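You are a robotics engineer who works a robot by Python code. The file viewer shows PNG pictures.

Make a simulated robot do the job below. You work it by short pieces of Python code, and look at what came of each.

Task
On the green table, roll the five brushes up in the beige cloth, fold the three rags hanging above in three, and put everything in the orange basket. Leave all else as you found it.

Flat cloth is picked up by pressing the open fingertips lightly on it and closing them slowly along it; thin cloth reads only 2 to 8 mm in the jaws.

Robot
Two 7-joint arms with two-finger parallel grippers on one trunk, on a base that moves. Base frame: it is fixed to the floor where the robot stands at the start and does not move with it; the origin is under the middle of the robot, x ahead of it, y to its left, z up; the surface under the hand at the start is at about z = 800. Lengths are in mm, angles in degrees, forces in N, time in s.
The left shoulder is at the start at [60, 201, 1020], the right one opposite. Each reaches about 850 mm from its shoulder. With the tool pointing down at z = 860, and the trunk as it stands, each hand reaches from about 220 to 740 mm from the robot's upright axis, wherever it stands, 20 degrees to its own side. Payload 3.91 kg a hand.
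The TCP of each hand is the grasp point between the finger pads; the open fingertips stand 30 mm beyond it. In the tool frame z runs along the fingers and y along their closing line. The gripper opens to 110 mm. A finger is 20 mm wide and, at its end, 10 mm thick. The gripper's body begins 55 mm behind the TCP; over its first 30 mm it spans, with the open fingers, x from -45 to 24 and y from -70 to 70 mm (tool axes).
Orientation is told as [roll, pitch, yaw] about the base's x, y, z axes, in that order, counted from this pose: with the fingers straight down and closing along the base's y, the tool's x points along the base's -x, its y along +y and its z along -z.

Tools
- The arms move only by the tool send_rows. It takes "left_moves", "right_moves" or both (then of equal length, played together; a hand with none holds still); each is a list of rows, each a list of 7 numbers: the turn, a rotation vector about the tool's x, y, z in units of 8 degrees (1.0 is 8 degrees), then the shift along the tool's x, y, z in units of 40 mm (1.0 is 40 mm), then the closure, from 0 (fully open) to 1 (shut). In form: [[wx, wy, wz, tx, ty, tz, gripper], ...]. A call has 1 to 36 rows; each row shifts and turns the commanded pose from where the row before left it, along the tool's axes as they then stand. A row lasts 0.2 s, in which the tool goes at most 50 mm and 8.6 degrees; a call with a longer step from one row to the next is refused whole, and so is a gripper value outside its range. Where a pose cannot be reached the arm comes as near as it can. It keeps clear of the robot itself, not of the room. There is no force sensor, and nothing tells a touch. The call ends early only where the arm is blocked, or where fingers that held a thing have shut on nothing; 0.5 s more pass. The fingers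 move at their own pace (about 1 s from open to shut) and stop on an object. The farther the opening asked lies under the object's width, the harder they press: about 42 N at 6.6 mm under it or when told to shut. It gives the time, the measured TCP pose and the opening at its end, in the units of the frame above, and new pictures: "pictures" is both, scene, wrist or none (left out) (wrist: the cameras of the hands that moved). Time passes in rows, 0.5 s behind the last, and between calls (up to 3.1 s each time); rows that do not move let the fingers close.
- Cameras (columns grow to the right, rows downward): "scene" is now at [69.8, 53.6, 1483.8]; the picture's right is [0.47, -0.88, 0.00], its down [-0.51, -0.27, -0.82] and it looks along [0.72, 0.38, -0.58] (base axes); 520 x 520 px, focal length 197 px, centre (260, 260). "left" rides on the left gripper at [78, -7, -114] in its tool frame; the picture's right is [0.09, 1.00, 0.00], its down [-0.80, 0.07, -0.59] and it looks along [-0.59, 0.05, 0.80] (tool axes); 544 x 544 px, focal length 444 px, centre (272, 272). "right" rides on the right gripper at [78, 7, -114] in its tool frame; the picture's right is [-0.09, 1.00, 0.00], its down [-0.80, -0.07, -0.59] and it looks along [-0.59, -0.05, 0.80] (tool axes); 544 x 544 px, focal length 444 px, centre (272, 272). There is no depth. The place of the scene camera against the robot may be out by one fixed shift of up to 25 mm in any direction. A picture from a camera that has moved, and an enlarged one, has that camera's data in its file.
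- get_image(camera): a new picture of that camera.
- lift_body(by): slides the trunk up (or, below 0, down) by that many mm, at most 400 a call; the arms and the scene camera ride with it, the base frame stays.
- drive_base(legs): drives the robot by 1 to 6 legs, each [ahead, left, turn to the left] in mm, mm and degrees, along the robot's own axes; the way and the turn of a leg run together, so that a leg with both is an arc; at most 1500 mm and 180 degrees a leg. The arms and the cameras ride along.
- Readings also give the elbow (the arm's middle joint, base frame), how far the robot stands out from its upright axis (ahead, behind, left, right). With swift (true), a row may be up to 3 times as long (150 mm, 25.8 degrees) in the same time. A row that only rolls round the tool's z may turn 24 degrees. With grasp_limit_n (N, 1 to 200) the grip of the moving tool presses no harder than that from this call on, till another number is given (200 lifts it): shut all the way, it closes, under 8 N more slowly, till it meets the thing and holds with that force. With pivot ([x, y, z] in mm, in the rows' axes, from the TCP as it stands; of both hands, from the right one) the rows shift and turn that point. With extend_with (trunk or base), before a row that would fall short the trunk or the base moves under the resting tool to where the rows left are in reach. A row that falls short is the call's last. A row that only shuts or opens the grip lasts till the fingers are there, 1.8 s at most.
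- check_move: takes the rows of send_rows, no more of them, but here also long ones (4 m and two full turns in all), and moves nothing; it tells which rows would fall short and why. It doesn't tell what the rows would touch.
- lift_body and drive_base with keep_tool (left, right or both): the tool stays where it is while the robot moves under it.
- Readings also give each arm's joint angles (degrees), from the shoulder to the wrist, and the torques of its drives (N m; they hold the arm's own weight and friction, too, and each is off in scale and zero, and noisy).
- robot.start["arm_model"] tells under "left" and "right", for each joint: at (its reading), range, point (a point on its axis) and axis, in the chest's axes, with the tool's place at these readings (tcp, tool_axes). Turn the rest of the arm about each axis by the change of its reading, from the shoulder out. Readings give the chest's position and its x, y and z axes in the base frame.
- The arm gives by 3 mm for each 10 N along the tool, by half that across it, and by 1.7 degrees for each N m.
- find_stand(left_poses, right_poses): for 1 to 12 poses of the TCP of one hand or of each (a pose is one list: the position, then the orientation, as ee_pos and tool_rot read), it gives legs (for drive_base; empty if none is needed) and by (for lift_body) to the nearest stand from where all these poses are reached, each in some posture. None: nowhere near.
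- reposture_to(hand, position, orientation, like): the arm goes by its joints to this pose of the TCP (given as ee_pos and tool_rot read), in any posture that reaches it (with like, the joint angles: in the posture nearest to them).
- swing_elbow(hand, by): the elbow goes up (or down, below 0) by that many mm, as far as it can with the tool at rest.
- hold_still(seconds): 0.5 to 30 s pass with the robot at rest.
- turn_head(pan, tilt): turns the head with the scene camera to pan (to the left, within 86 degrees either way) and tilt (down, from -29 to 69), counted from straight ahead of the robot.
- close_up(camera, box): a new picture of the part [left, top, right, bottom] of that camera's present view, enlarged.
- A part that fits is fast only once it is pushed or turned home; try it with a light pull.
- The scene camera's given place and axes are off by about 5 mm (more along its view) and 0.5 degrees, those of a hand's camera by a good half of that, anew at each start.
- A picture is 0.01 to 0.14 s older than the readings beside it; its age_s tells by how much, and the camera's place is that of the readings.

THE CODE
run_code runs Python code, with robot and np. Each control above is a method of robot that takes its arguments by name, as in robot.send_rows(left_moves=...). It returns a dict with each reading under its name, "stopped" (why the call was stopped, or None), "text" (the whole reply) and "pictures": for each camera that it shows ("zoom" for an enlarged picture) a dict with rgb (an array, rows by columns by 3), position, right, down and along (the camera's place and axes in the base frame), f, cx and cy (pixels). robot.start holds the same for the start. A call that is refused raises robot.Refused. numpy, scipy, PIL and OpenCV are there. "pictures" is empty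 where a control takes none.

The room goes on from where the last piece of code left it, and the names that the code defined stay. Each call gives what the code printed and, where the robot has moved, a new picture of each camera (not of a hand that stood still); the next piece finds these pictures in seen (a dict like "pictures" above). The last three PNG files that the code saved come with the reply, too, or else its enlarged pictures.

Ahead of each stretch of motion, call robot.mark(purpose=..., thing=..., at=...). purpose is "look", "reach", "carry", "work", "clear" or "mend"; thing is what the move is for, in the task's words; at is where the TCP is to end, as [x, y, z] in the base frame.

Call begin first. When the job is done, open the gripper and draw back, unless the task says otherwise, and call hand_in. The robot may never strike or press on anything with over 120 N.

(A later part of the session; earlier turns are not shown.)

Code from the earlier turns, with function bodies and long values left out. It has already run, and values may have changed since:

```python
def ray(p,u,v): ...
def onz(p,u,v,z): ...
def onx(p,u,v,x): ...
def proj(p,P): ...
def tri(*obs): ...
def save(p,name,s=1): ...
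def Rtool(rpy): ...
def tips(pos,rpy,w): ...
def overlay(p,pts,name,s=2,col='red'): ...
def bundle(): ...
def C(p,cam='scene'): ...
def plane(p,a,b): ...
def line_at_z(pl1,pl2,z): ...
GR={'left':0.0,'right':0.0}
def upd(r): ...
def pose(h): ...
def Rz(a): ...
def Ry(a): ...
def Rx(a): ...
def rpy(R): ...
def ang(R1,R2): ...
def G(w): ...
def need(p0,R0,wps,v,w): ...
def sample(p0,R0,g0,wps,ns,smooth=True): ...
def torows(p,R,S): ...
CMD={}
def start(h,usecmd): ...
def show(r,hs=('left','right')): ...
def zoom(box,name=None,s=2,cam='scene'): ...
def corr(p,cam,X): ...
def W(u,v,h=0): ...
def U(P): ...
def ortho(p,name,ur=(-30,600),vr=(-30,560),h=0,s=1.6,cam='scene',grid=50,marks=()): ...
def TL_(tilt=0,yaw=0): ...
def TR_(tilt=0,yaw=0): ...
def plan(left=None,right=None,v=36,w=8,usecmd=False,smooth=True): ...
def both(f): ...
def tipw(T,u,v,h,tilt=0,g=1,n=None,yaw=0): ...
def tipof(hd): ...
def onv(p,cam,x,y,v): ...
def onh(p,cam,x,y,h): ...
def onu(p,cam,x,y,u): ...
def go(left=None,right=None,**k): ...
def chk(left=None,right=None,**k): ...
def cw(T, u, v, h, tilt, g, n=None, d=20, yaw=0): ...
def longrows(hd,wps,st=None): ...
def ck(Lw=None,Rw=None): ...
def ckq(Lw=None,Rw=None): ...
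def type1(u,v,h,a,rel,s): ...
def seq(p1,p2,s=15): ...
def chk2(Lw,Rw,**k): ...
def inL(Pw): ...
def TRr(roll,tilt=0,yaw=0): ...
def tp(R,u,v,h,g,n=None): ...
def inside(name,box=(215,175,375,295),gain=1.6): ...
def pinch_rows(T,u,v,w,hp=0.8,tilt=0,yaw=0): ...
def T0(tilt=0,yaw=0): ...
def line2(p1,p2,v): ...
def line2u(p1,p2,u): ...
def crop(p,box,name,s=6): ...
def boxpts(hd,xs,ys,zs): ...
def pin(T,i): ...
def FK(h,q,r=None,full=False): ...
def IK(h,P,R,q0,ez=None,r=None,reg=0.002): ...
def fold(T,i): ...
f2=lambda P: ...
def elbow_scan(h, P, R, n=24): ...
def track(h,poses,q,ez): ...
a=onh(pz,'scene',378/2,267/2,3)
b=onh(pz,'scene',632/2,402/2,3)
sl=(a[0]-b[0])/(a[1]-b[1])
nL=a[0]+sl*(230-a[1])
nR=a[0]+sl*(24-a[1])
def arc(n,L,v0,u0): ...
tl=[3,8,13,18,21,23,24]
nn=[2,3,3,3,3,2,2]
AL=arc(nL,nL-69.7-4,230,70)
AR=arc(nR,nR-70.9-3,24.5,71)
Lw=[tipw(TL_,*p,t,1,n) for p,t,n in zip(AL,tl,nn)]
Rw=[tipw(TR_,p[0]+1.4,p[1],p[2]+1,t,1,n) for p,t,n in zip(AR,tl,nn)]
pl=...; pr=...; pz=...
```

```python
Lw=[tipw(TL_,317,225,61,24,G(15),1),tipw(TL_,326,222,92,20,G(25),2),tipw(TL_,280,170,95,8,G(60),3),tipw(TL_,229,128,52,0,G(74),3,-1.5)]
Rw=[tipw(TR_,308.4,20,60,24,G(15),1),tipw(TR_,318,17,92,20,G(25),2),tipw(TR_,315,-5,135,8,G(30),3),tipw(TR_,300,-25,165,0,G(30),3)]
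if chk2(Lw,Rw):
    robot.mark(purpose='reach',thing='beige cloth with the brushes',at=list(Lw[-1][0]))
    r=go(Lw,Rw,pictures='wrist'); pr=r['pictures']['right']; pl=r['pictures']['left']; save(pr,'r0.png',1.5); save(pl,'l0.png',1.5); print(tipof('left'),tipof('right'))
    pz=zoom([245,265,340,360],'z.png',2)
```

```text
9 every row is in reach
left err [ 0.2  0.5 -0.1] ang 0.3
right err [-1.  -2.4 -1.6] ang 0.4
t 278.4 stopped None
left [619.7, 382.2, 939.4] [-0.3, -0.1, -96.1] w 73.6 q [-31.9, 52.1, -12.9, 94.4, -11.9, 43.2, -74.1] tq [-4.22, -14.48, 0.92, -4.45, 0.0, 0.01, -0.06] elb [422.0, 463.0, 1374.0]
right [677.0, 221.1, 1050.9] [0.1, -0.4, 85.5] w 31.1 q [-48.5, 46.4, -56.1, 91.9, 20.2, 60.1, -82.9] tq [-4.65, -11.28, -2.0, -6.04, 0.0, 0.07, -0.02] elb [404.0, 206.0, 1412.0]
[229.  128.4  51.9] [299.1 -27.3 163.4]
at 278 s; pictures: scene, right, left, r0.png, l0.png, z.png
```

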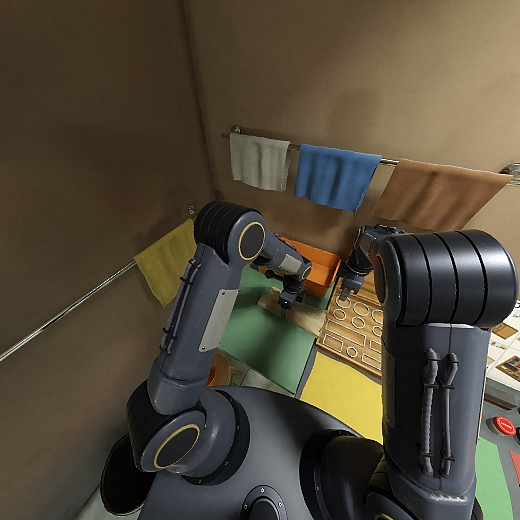

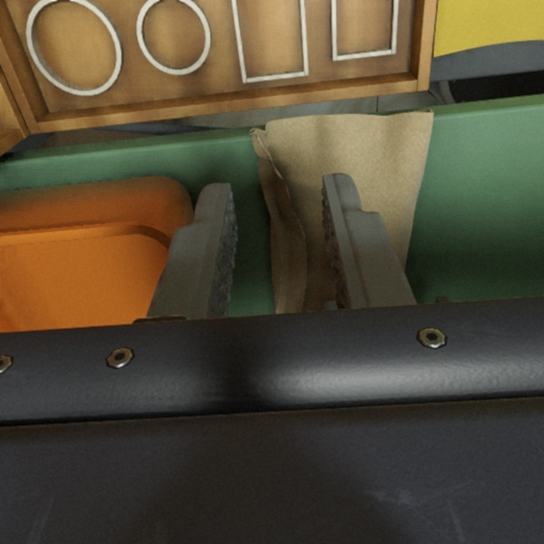

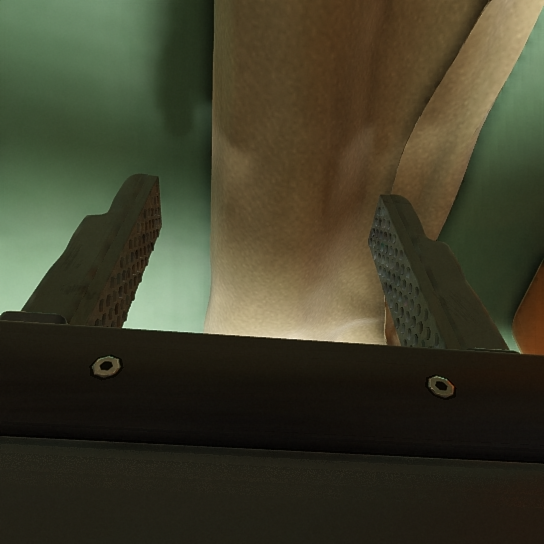

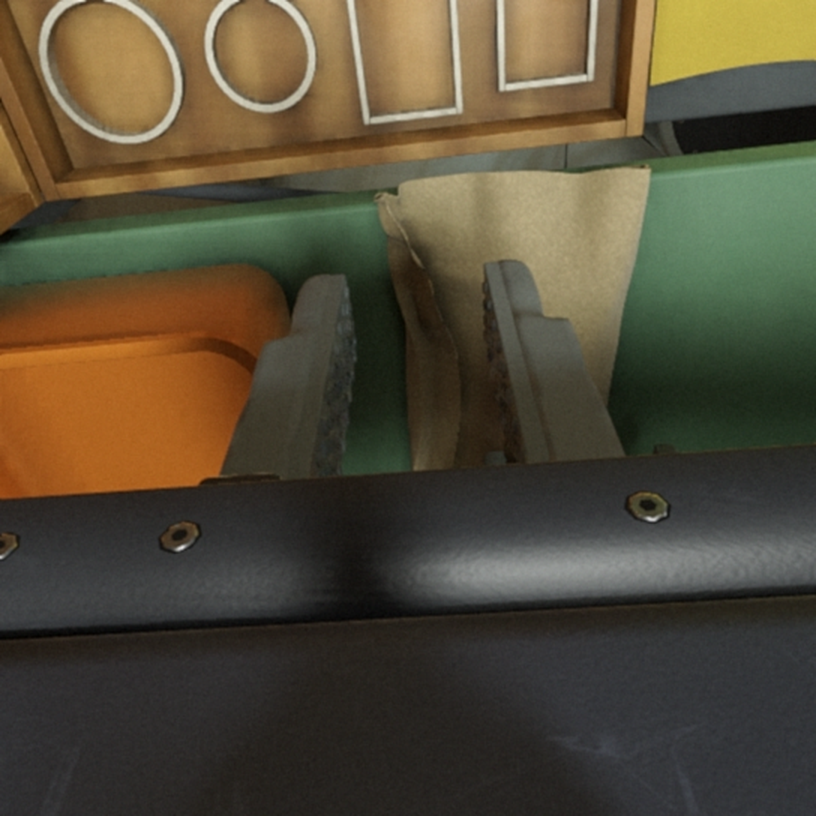

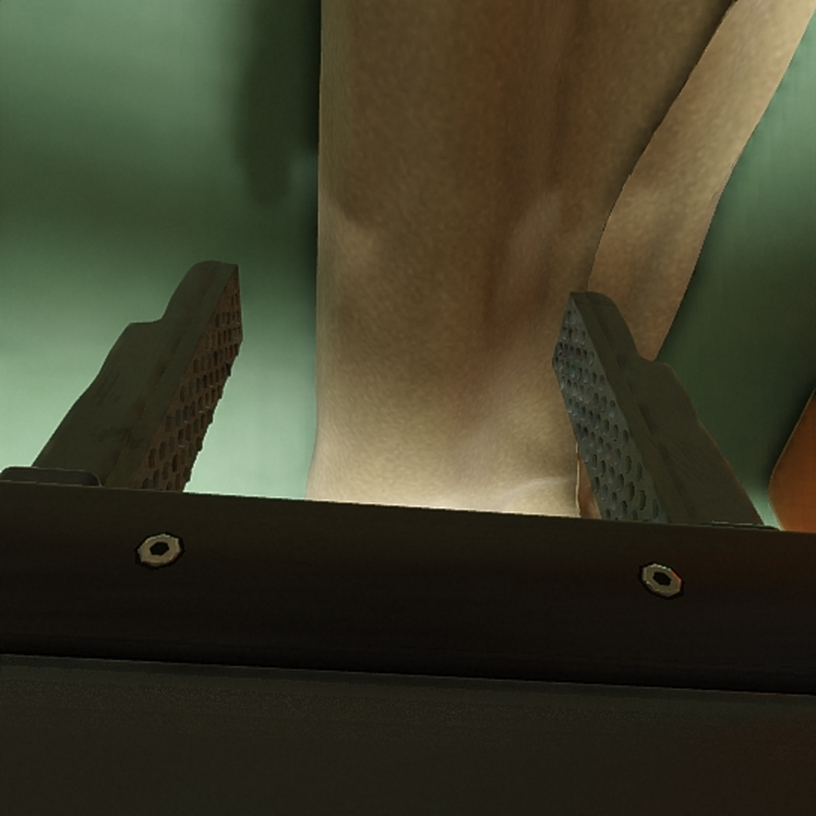

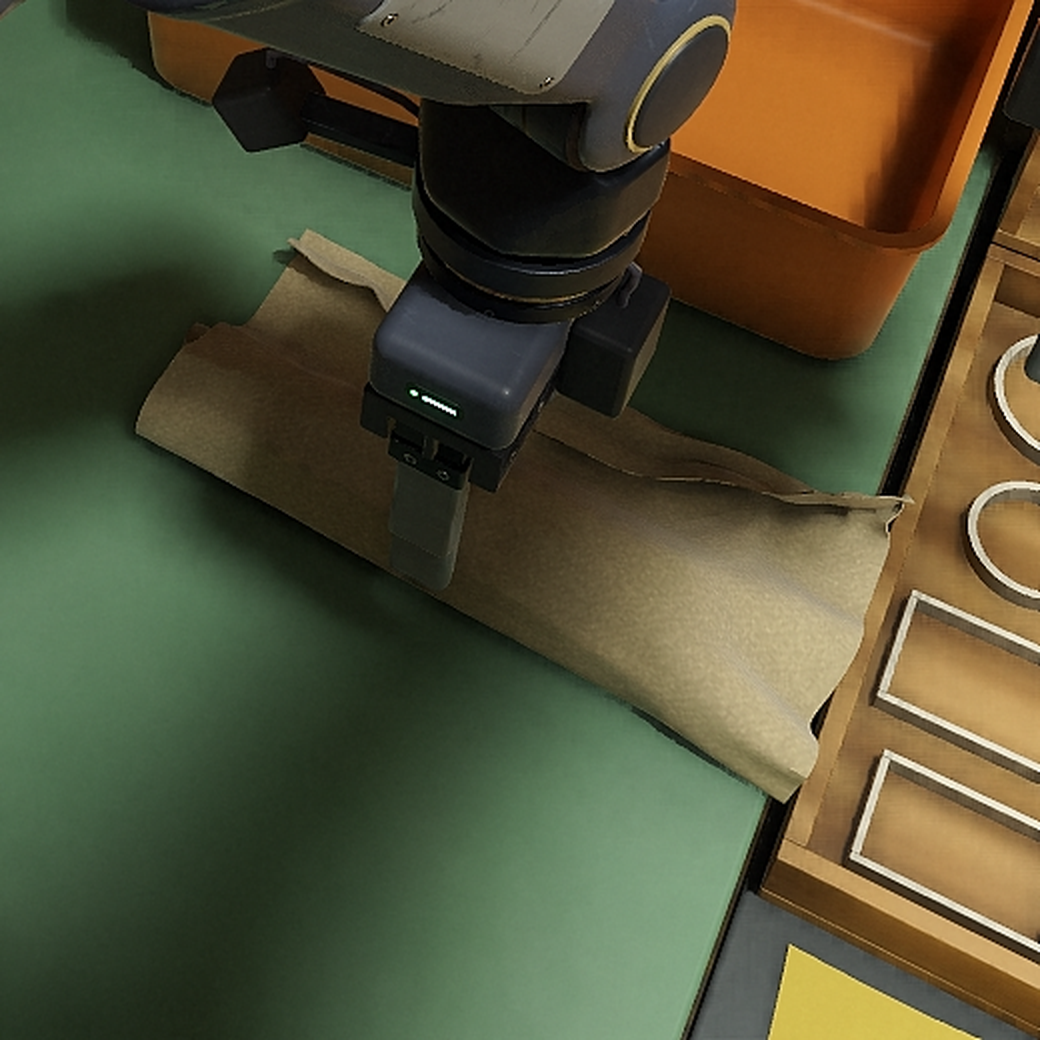

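```python
print('near',[f2(onh(pl,'left',x/1.5,y/1.5,12)) for x,y in [(321,10),(319,150),(317,300),(316,420),(309,495)]])
print('hem edge',[f2(onh(pl,'left',x/1.5,y/1.5,12)) for x,y in [(735,3),(660,120),(605,225),(590,285),(578,450),(577,510)]])
print('outer fold',[f2(onh(pl,'left',x/1.5,y/1.5,5)) for x,y in [(812,15),(750,135),(700,250),(657,358)]])
print('ridge',[f2(onh(pl,'left',x/1.5,y/1.5,32)) for x,y in [(500,50),(490,200),(485,330)]])
z=zoom([170,80,500,410],'z.png',2,cam='left')
```

```text
near [(206.9, 185.4), (205.9, 154.3), (204.6, 111.2), (203.4, 66.2), (200.1, 31.1)]
hem edge [(300.8, 192.7), (291.1, 167.0), (283.9, 139.3), (283.8, 121.3), (293.8, 59.2), (299.6, 30.3)]
outer fold [(322.8, 191.0), (318.2, 163.3), (315.5, 131.1), (313.6, 93.8)]
ridge [(246.5, 182.7), (248.7, 151.0), (252.2, 115.7)]
at 278 s; pictures: z.png
```

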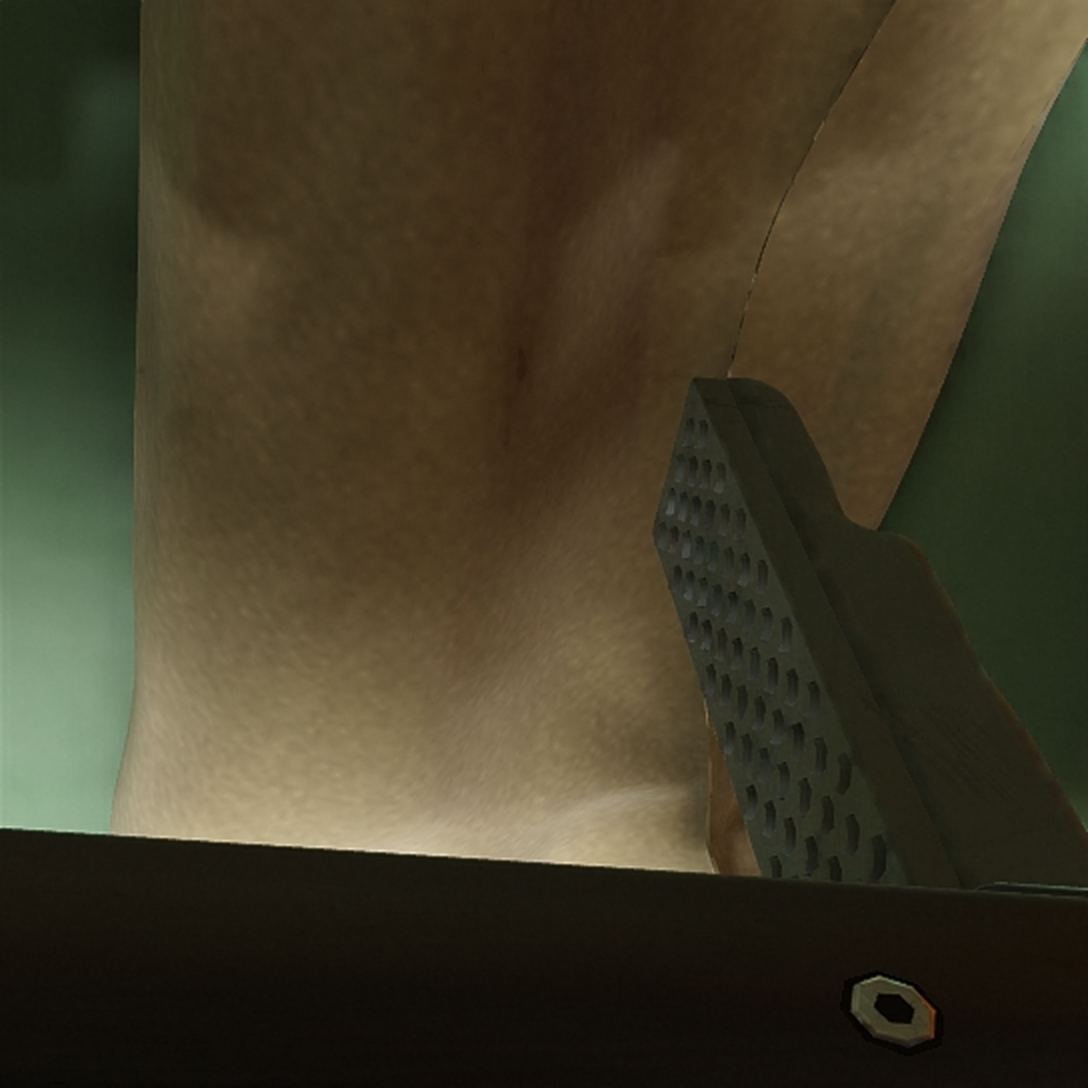

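```python
Lw=[tipw(TL_,231,127,22,0,G(74),2,-1.5),tipw(TL_,231,127,6.6,0,G(74),3,-1.5),tipw(TL_,228.5,127,6.6,0,G(54),3,-1.5),tipw(TL_,227,127,6.4,0,G(43),3,-1.5),tipw(TL_,227,127,6.4,0,G(33),3,-1.5),tipw(TL_,227,127,6.4,0,G(33),1,-1.5)]
robot.mark(purpose='reach',thing='beige cloth with the brushes',at=list(Lw[-1][0]))
r=go(Lw,None,smooth=False,pictures='wrist',grasp_limit_n=15); pl=r['pictures']['left']; save(pl,'l0.png',1.5); print(tipof('left'))
pz=zoom([245,265,340,360],'z.png',2)
```

```text
left err [-0.3  0.4 -0.2] ang 0.4
t 284.3 stopped None
left [617.2, 381.3, 893.7] [-0.4, 0.1, -96.1] w 38.4 q [-30.5, 57.8, -12.9, 94.6, -12.8, 37.2, -73.0] tq [-4.78, -15.56, 0.59, -4.11, -0.02, -0.06, -0.06] elb [444.0, 453.0, 1350.0]
[226.5 127.5   6.2]
at 285 s; pictures: scene, left, l0.png, z.png
```

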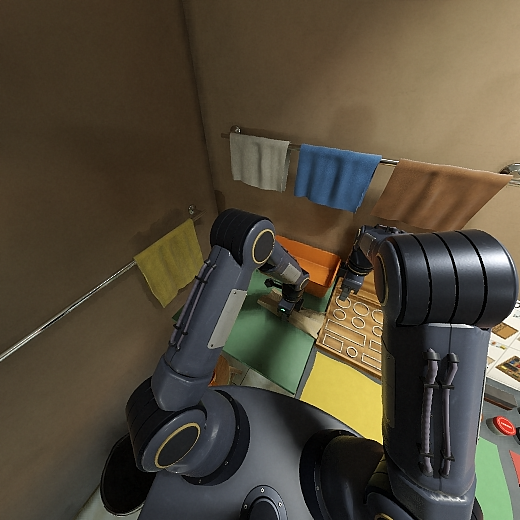

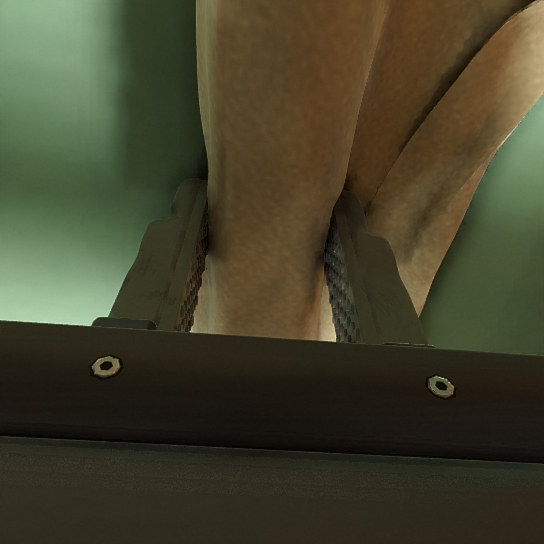

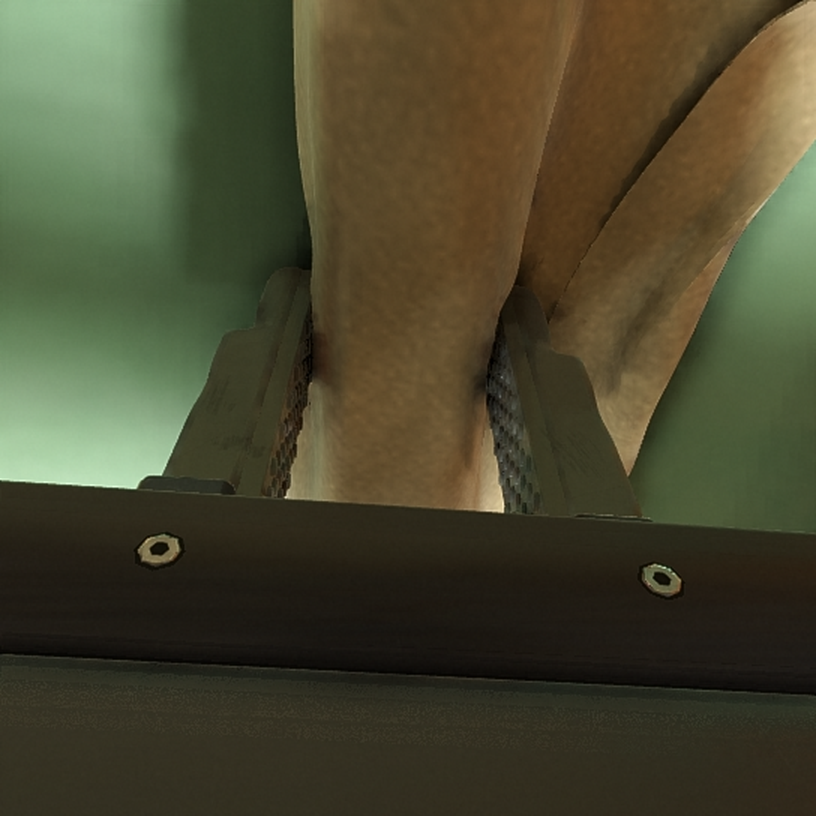

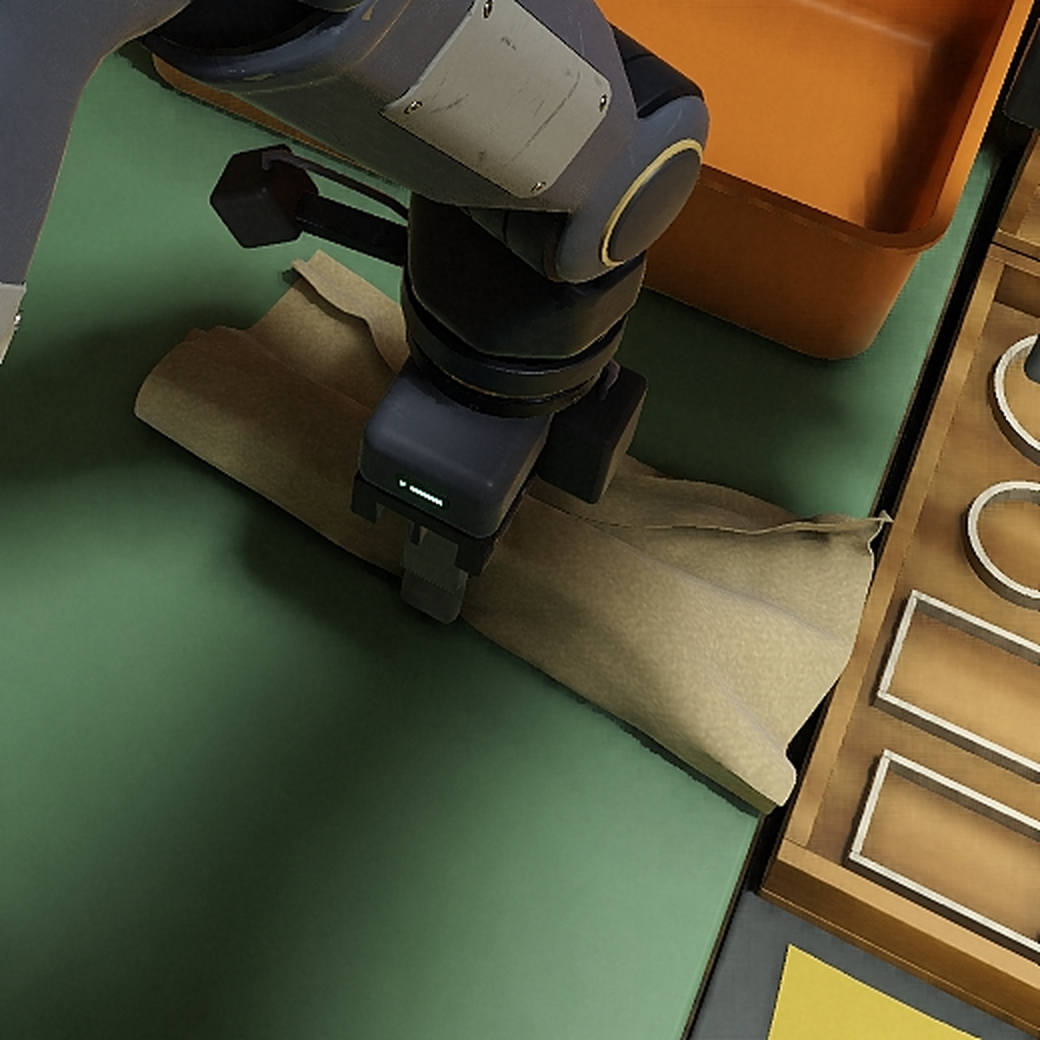

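```python
robot.mark(purpose='work',thing='beige cloth with the brushes',at=list(tipw(TL_,205,230,100,-15)[0]))
r=go([tipw(TL_,228,127,9,0,1,1,-1.5),tipw(TL_,230,127,24,0,1,2,-1.5)],None,pictures='none',grasp_limit_n=15)
if 36<r['left_width']<41:
    r=go([tipw(TL_,232,140,65,-3,1,3,-1),tipw(TL_,205,230,100,-15,1,4,0)],None,pictures='wrist'); pl=r['pictures']['left']; save(pl,'l0.png',1.5); print(tipof('left'))
pz=zoom([205,245,325,365],'z.png',2)
pr=robot.get_image(camera='right')['pictures']['right']; save(pr,'r0.png',1.5)
```

```text
left err [-0.3  0.3  0.8] ang 0.4
t 286.2 stopped None
left [620.1, 380.9, 912.3] [-0.4, 0.1, -96.1] w 38.4 q [-30.9, 55.6, -12.6, 94.2, -12.8, 39.9, -73.1] tq [-4.63, -14.32, 0.87, -4.7, 0.03, 0.01, 0.0] elb [436.0, 457.0, 1359.0]
left err [-0.   1.3  0.9] ang 0.4
t 288.2 stopped None
left [596.0, 487.2, 987.4] [14.7, 0.1, -94.8] w 38.4 q [-26.8, 32.9, -19.1, 113.2, -19.2, 25.3, -79.7] tq [-4.52, -10.28, 0.76, -5.22, -0.09, -0.37, 0.05] elb [346.0, 530.0, 1426.0]
[204.7 231.3 100.9]
at 289 s; pictures: scene, left, l0.png, z.png, r0.png
```

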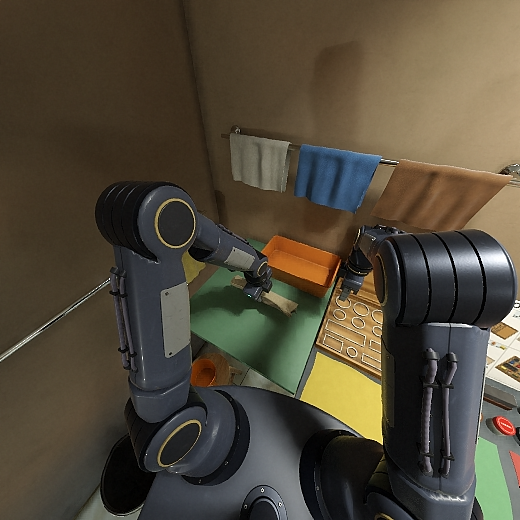

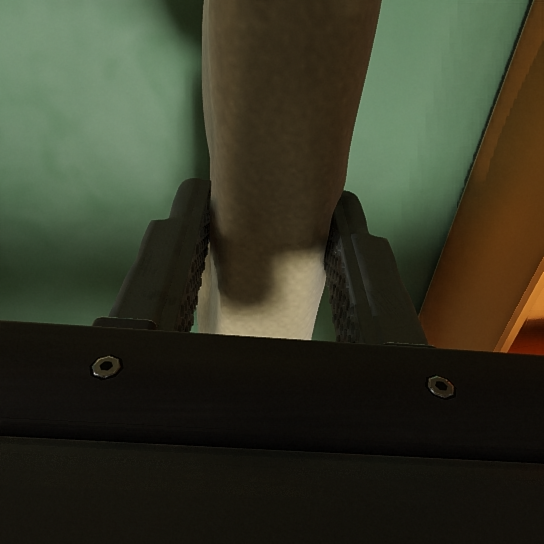

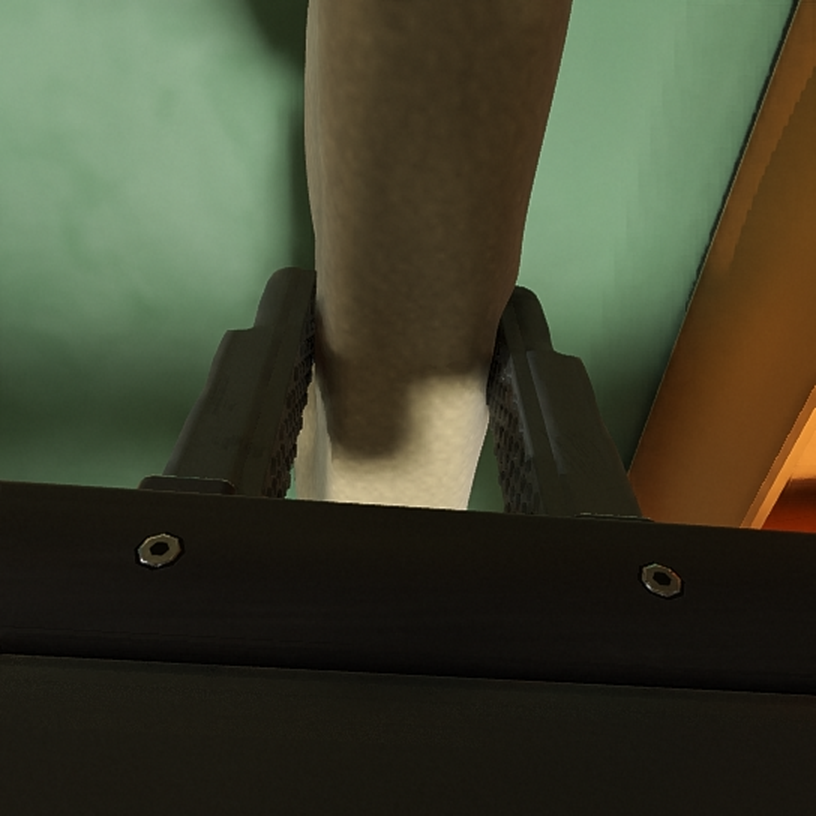

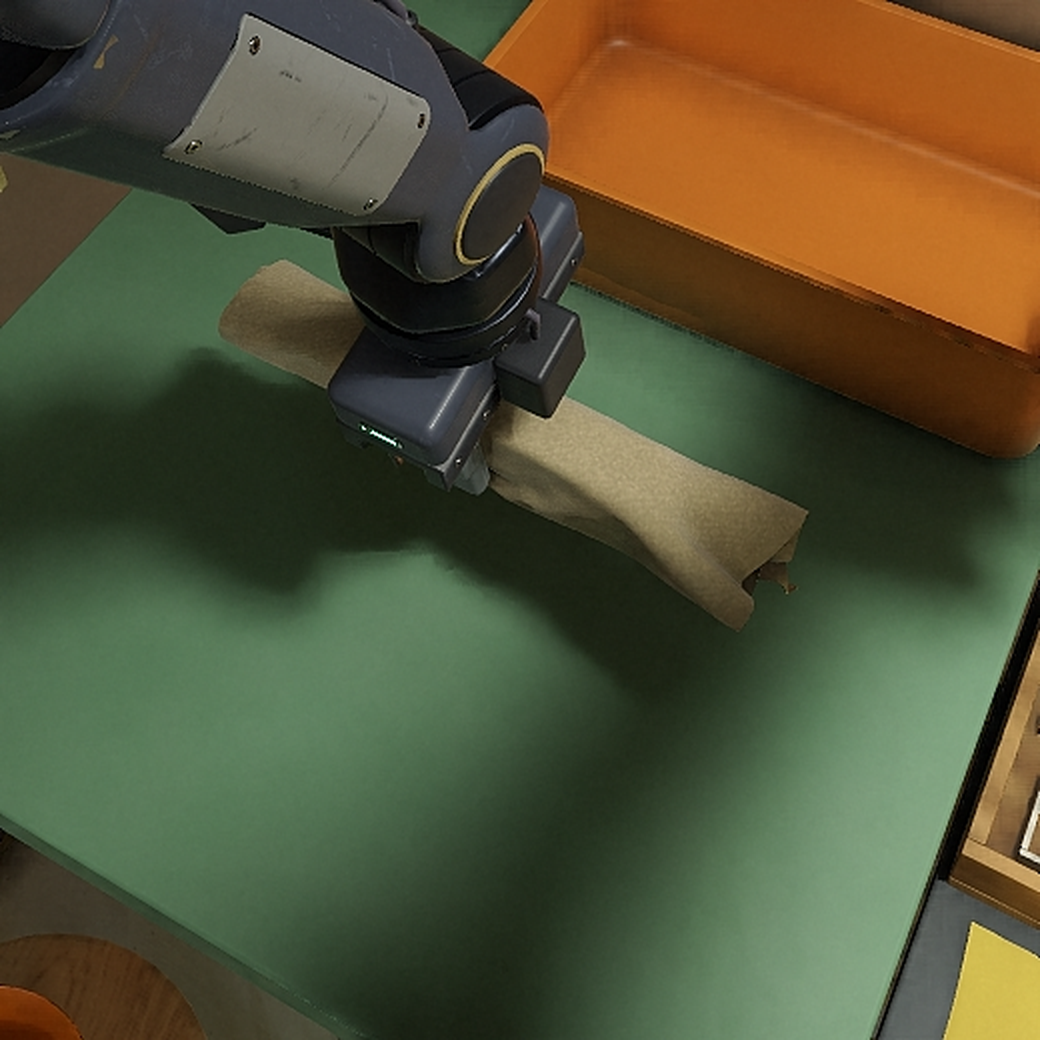

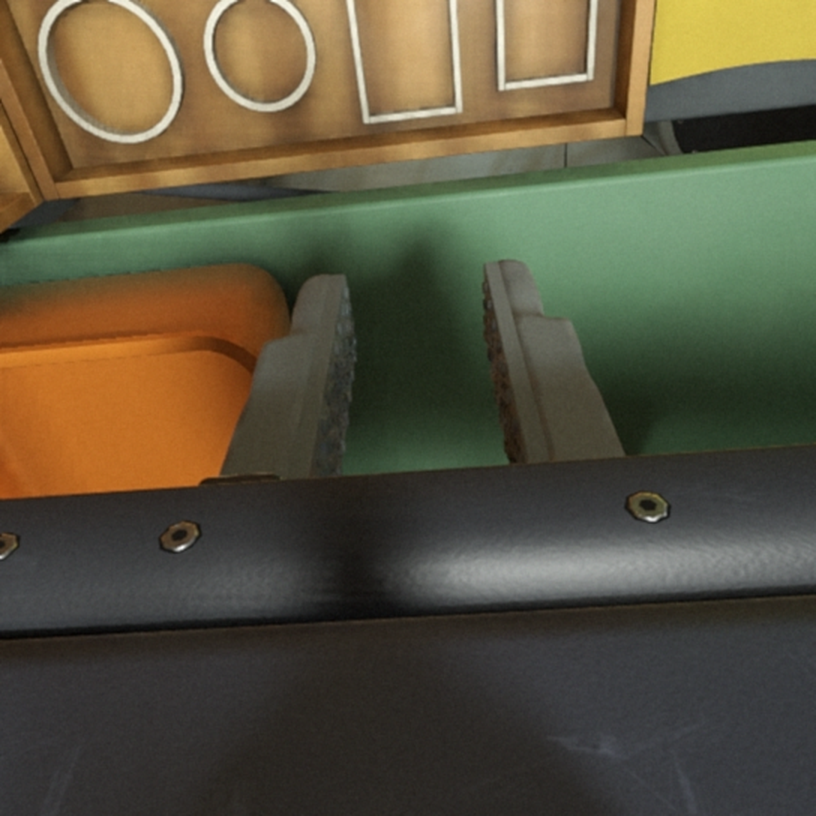

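```python
Lw=[tipw(TL_,160,335,102,-36,1,4),tipw(TL_,135,385,78,-54,1,3),tipw(TL_,160,385,52,-58,1,3),tipw(TL_,195,385,35,-58,1,3),tipw(TL_,225,385,28.5,-58,1,3)]
if chk2(Lw,None):
    robot.mark(purpose='work',thing='beige cloth with the brushes',at=list(Lw[-1][0]))
    r=go(Lw,None,pictures='wrist'); pl=r['pictures']['left']; save(pl,'l0.png',1.5); print(tipof('left'))
    pz=zoom([180,245,290,355],'z.png',2)
```

```text
16 every row is in reach
left err [-87.9   6.7  54.5] ang 5.1
t 294.8 stopped stopped in row 7 (left hand): the held thing left the tool; the commanded pose is now the measured one
left [522.9, 647.0, 956.4] [52.9, 0.0, -94.6] w 21.2 q [32.0, 27.7, -5.9, 134.8, -50.3, -39.4, -95.5] tq [-2.27, -10.09, 1.51, -1.53, -0.05, -1.02, -0.05] elb [286.0, 683.0, 1383.0]
time: 294.8
left_ee_pos: [522.9, 647.0, 956.4]
left_tool_rot: [52.9, 0.0, -94.6]
left_width: 21.2
left_joint angles: [32.0, 27.7, -5.9, 134.8, -50.3, -39.4, -95.5]
left_joint torques: [-2.27, -10.09, 1.51, -1.53, -0.05, -1.02, -0.05]
left_elbow: [286.0, 683.0, 1383.0]
right_ee_pos: [676.6, 222.4, 1050.4]
right_tool_rot: [0.1, -0.4, 85.5]
right_width: 31.1
right_joint angles: [-48.4, 46.6, -56.0, 91.9, 20.3, 60.0, -83.0]
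right_joint torques: [-4.54, -11.23, -2.02, -6.16, -0.01, 0.01, -0.03]
right_elbow: [405.0, 206.0, 1412.0]
left joints allow a turn about the tool's z of: [150.0, -360.0]
trunk travel left (down, up): [-575.0, 15.0]
robot x, y, heading: [161.6, 272.6, 10.2]
stands out: [550.0, 290.0, 460.0, 300.0]
chest position: [167.5, 273.6, 1130.7]
chest axes: [[0.9831, 0.183, -0.0018], [-0.183, 0.9831, -0.0008], [0.0016, 0.0011, 1.0]]
head pan, tilt: [14.9, 45.1]
stopped in row 7 (left hand): the held thing left the tool; the commanded pose is now the measured one
[135.3 384.7  80.8]
at 295 s; pictures: scene, left, l0.png, z.png
```

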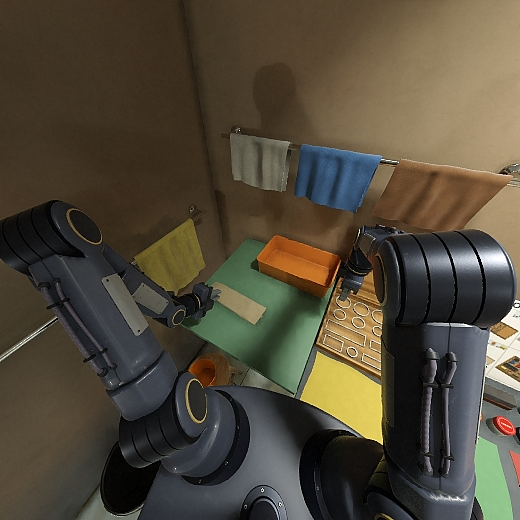

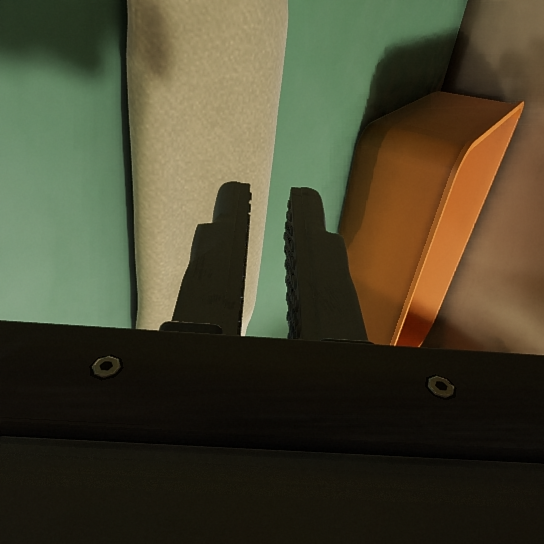

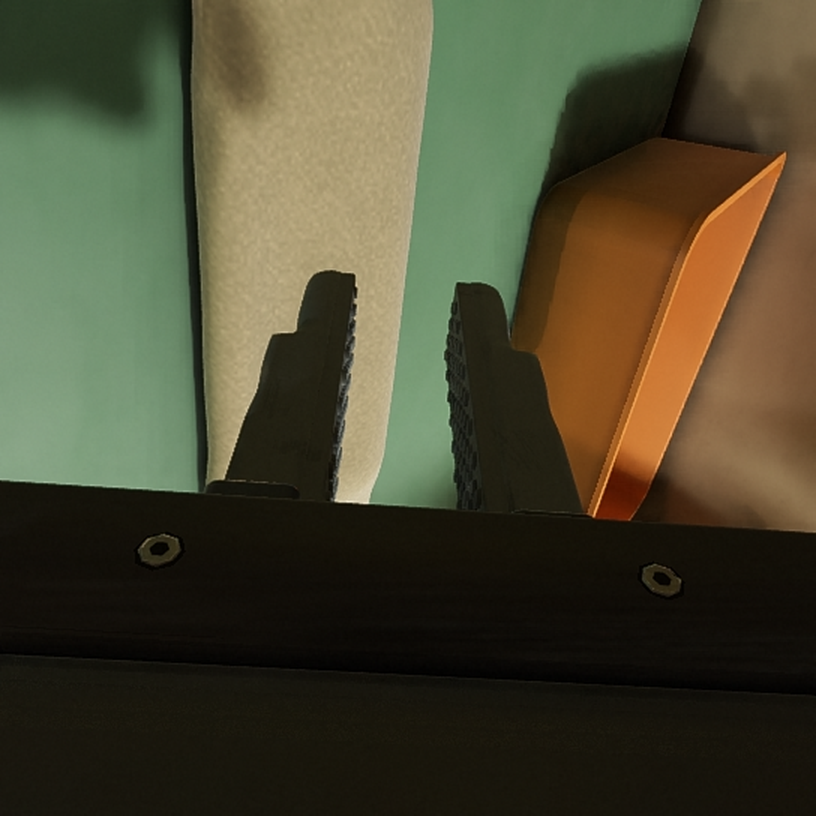

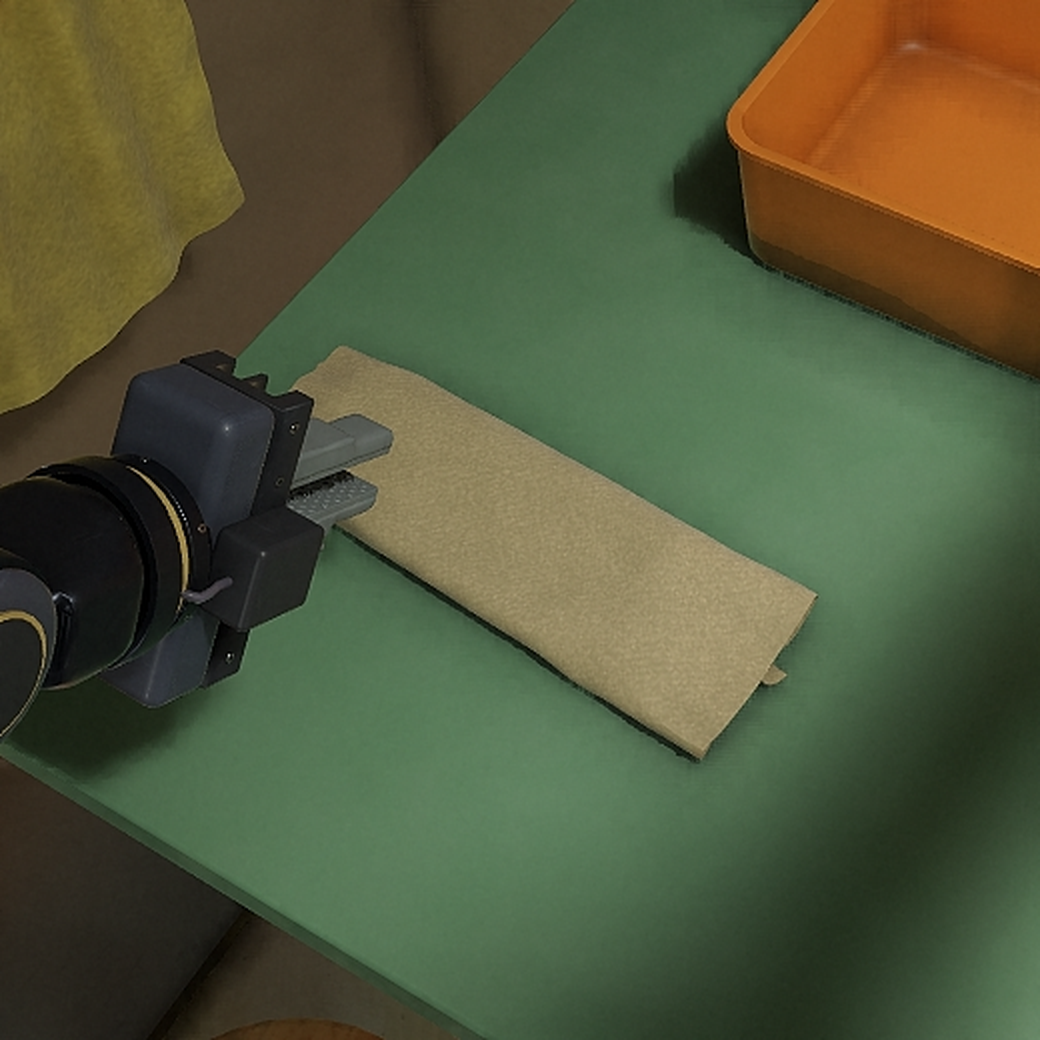

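```python
CMD['left']=pose('left'); GR['left']=G(21)
pz=zoom([205,272,275,342],'z.png',2)
ortho(pz,'o.png',(120,270),(190,490),h=14,s=3.5,grid=20)
z=zoom([245,300,275,330],'z2.png',2)
```

```text
at 296 s; pictures: z.png, o.png, z2.png
```

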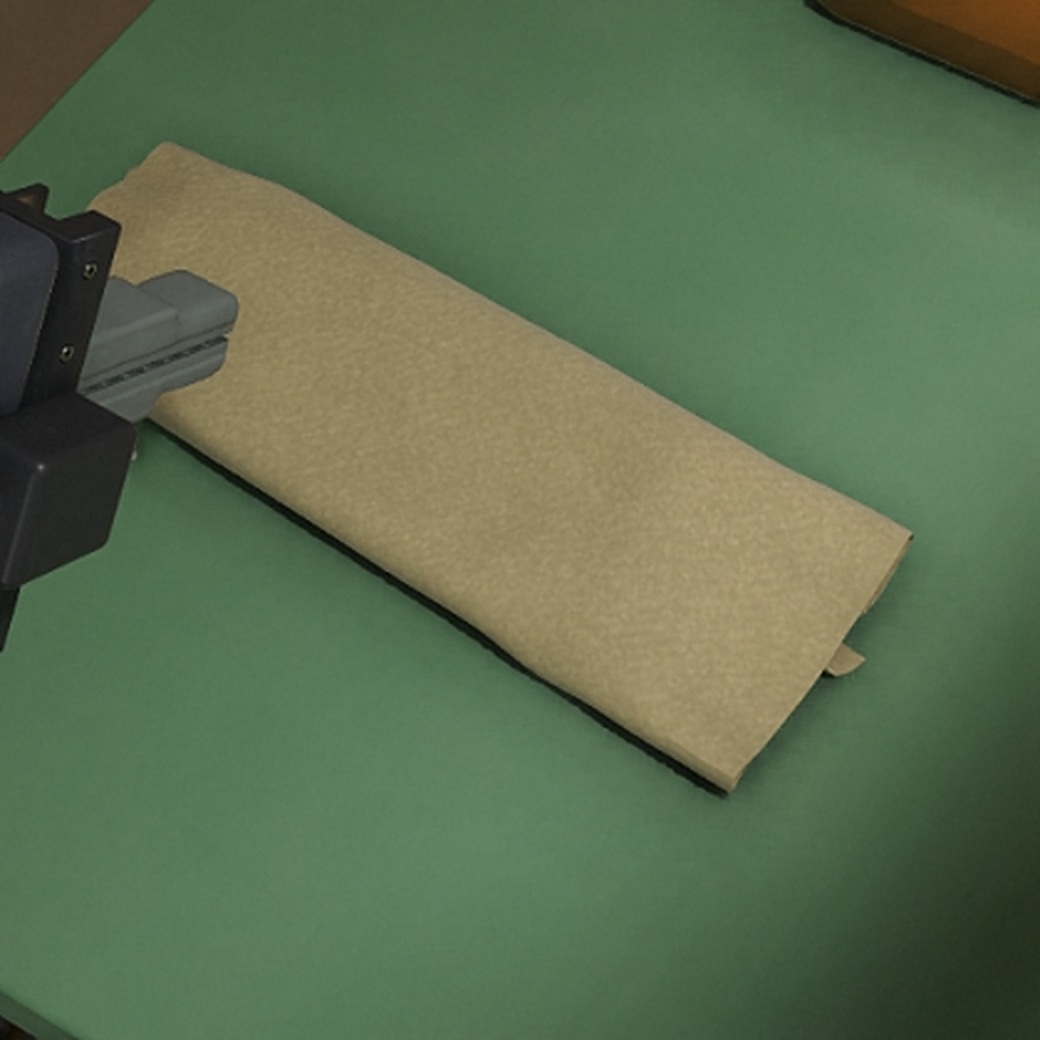

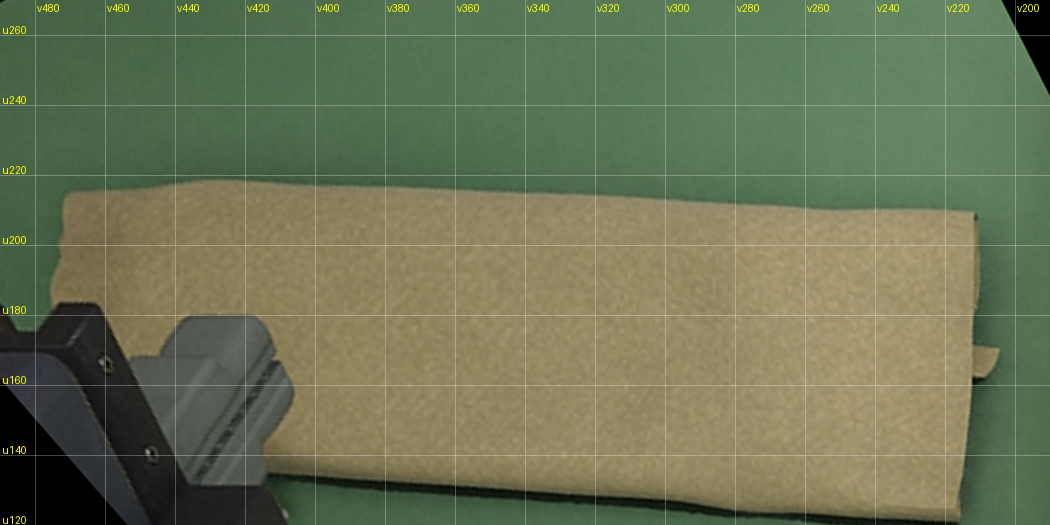

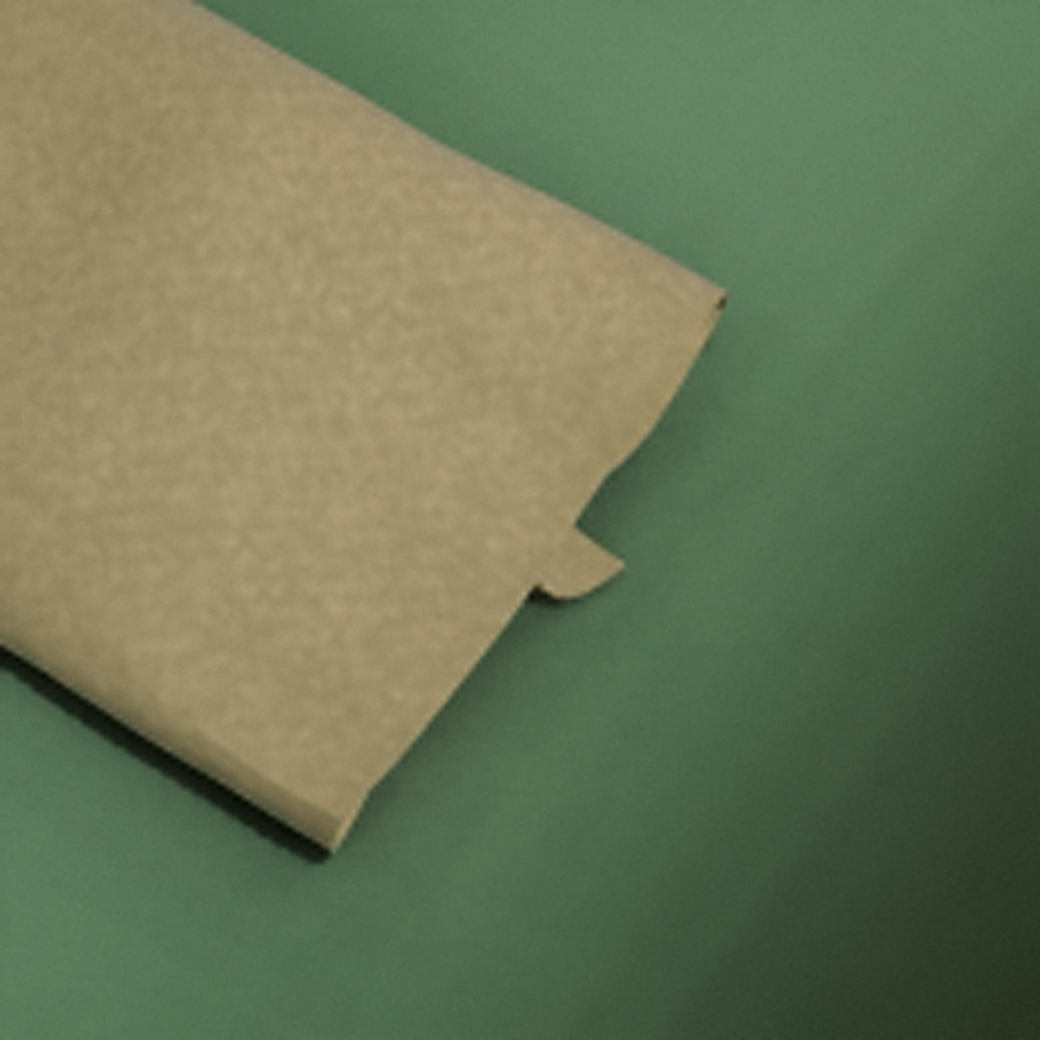

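```python
Lw=[tipw(TL_,138,420,80,-30,G(32),3,-2),tipw(TL_,150,457,42,0,G(34),4,-3)]
Rw=[tipw(TR_,220,110,125,0,G(34),4,-2),tipw(TR_,136,229,42,0,G(34),4,-3)]
if chk2(Lw,Rw):
    robot.mark(purpose='mend',thing='beige cloth with the brushes',at=list(Lw[-1][0]))
    r=go(Lw,Rw,pictures='wrist'); pr=r['pictures']['right']; pl=r['pictures']['left']; save(pr,'r0.png',2); save(pl,'l0.png',2); print(tipof('left'),tipof('right'))
```

```text
8 every row is in reach
left err [ 0.5 -0.3 -0.6] ang 0.1
right err [-1.3 -1.6  1.2] ang 0.4
t 299.0 stopped None
left [567.7, 715.7, 928.9] [0.0, -0.1, -97.5] w 31.7 q [-16.8, 52.5, -57.3, 94.0, -146.4, -46.3, 26.0] tq [-5.57, -12.32, -2.7, -4.63, 0.08, -0.04, 0.05] elb [441.0, 526.0, 1351.0]
right [533.6, 488.3, 930.7] [0.0, -0.3, 82.7] w 34.0 q [-70.2, 73.1, -42.2, 84.2, 35.5, 51.9, -50.6] tq [-3.37, -16.58, -3.03, -4.79, 0.0, 0.03, -0.02] elb [323.0, 353.0, 1328.0]
[150.6 456.7  41.4] [134.8 227.5  43.2]
at 299 s; pictures: scene, right, left, r0.png, l0.png
```

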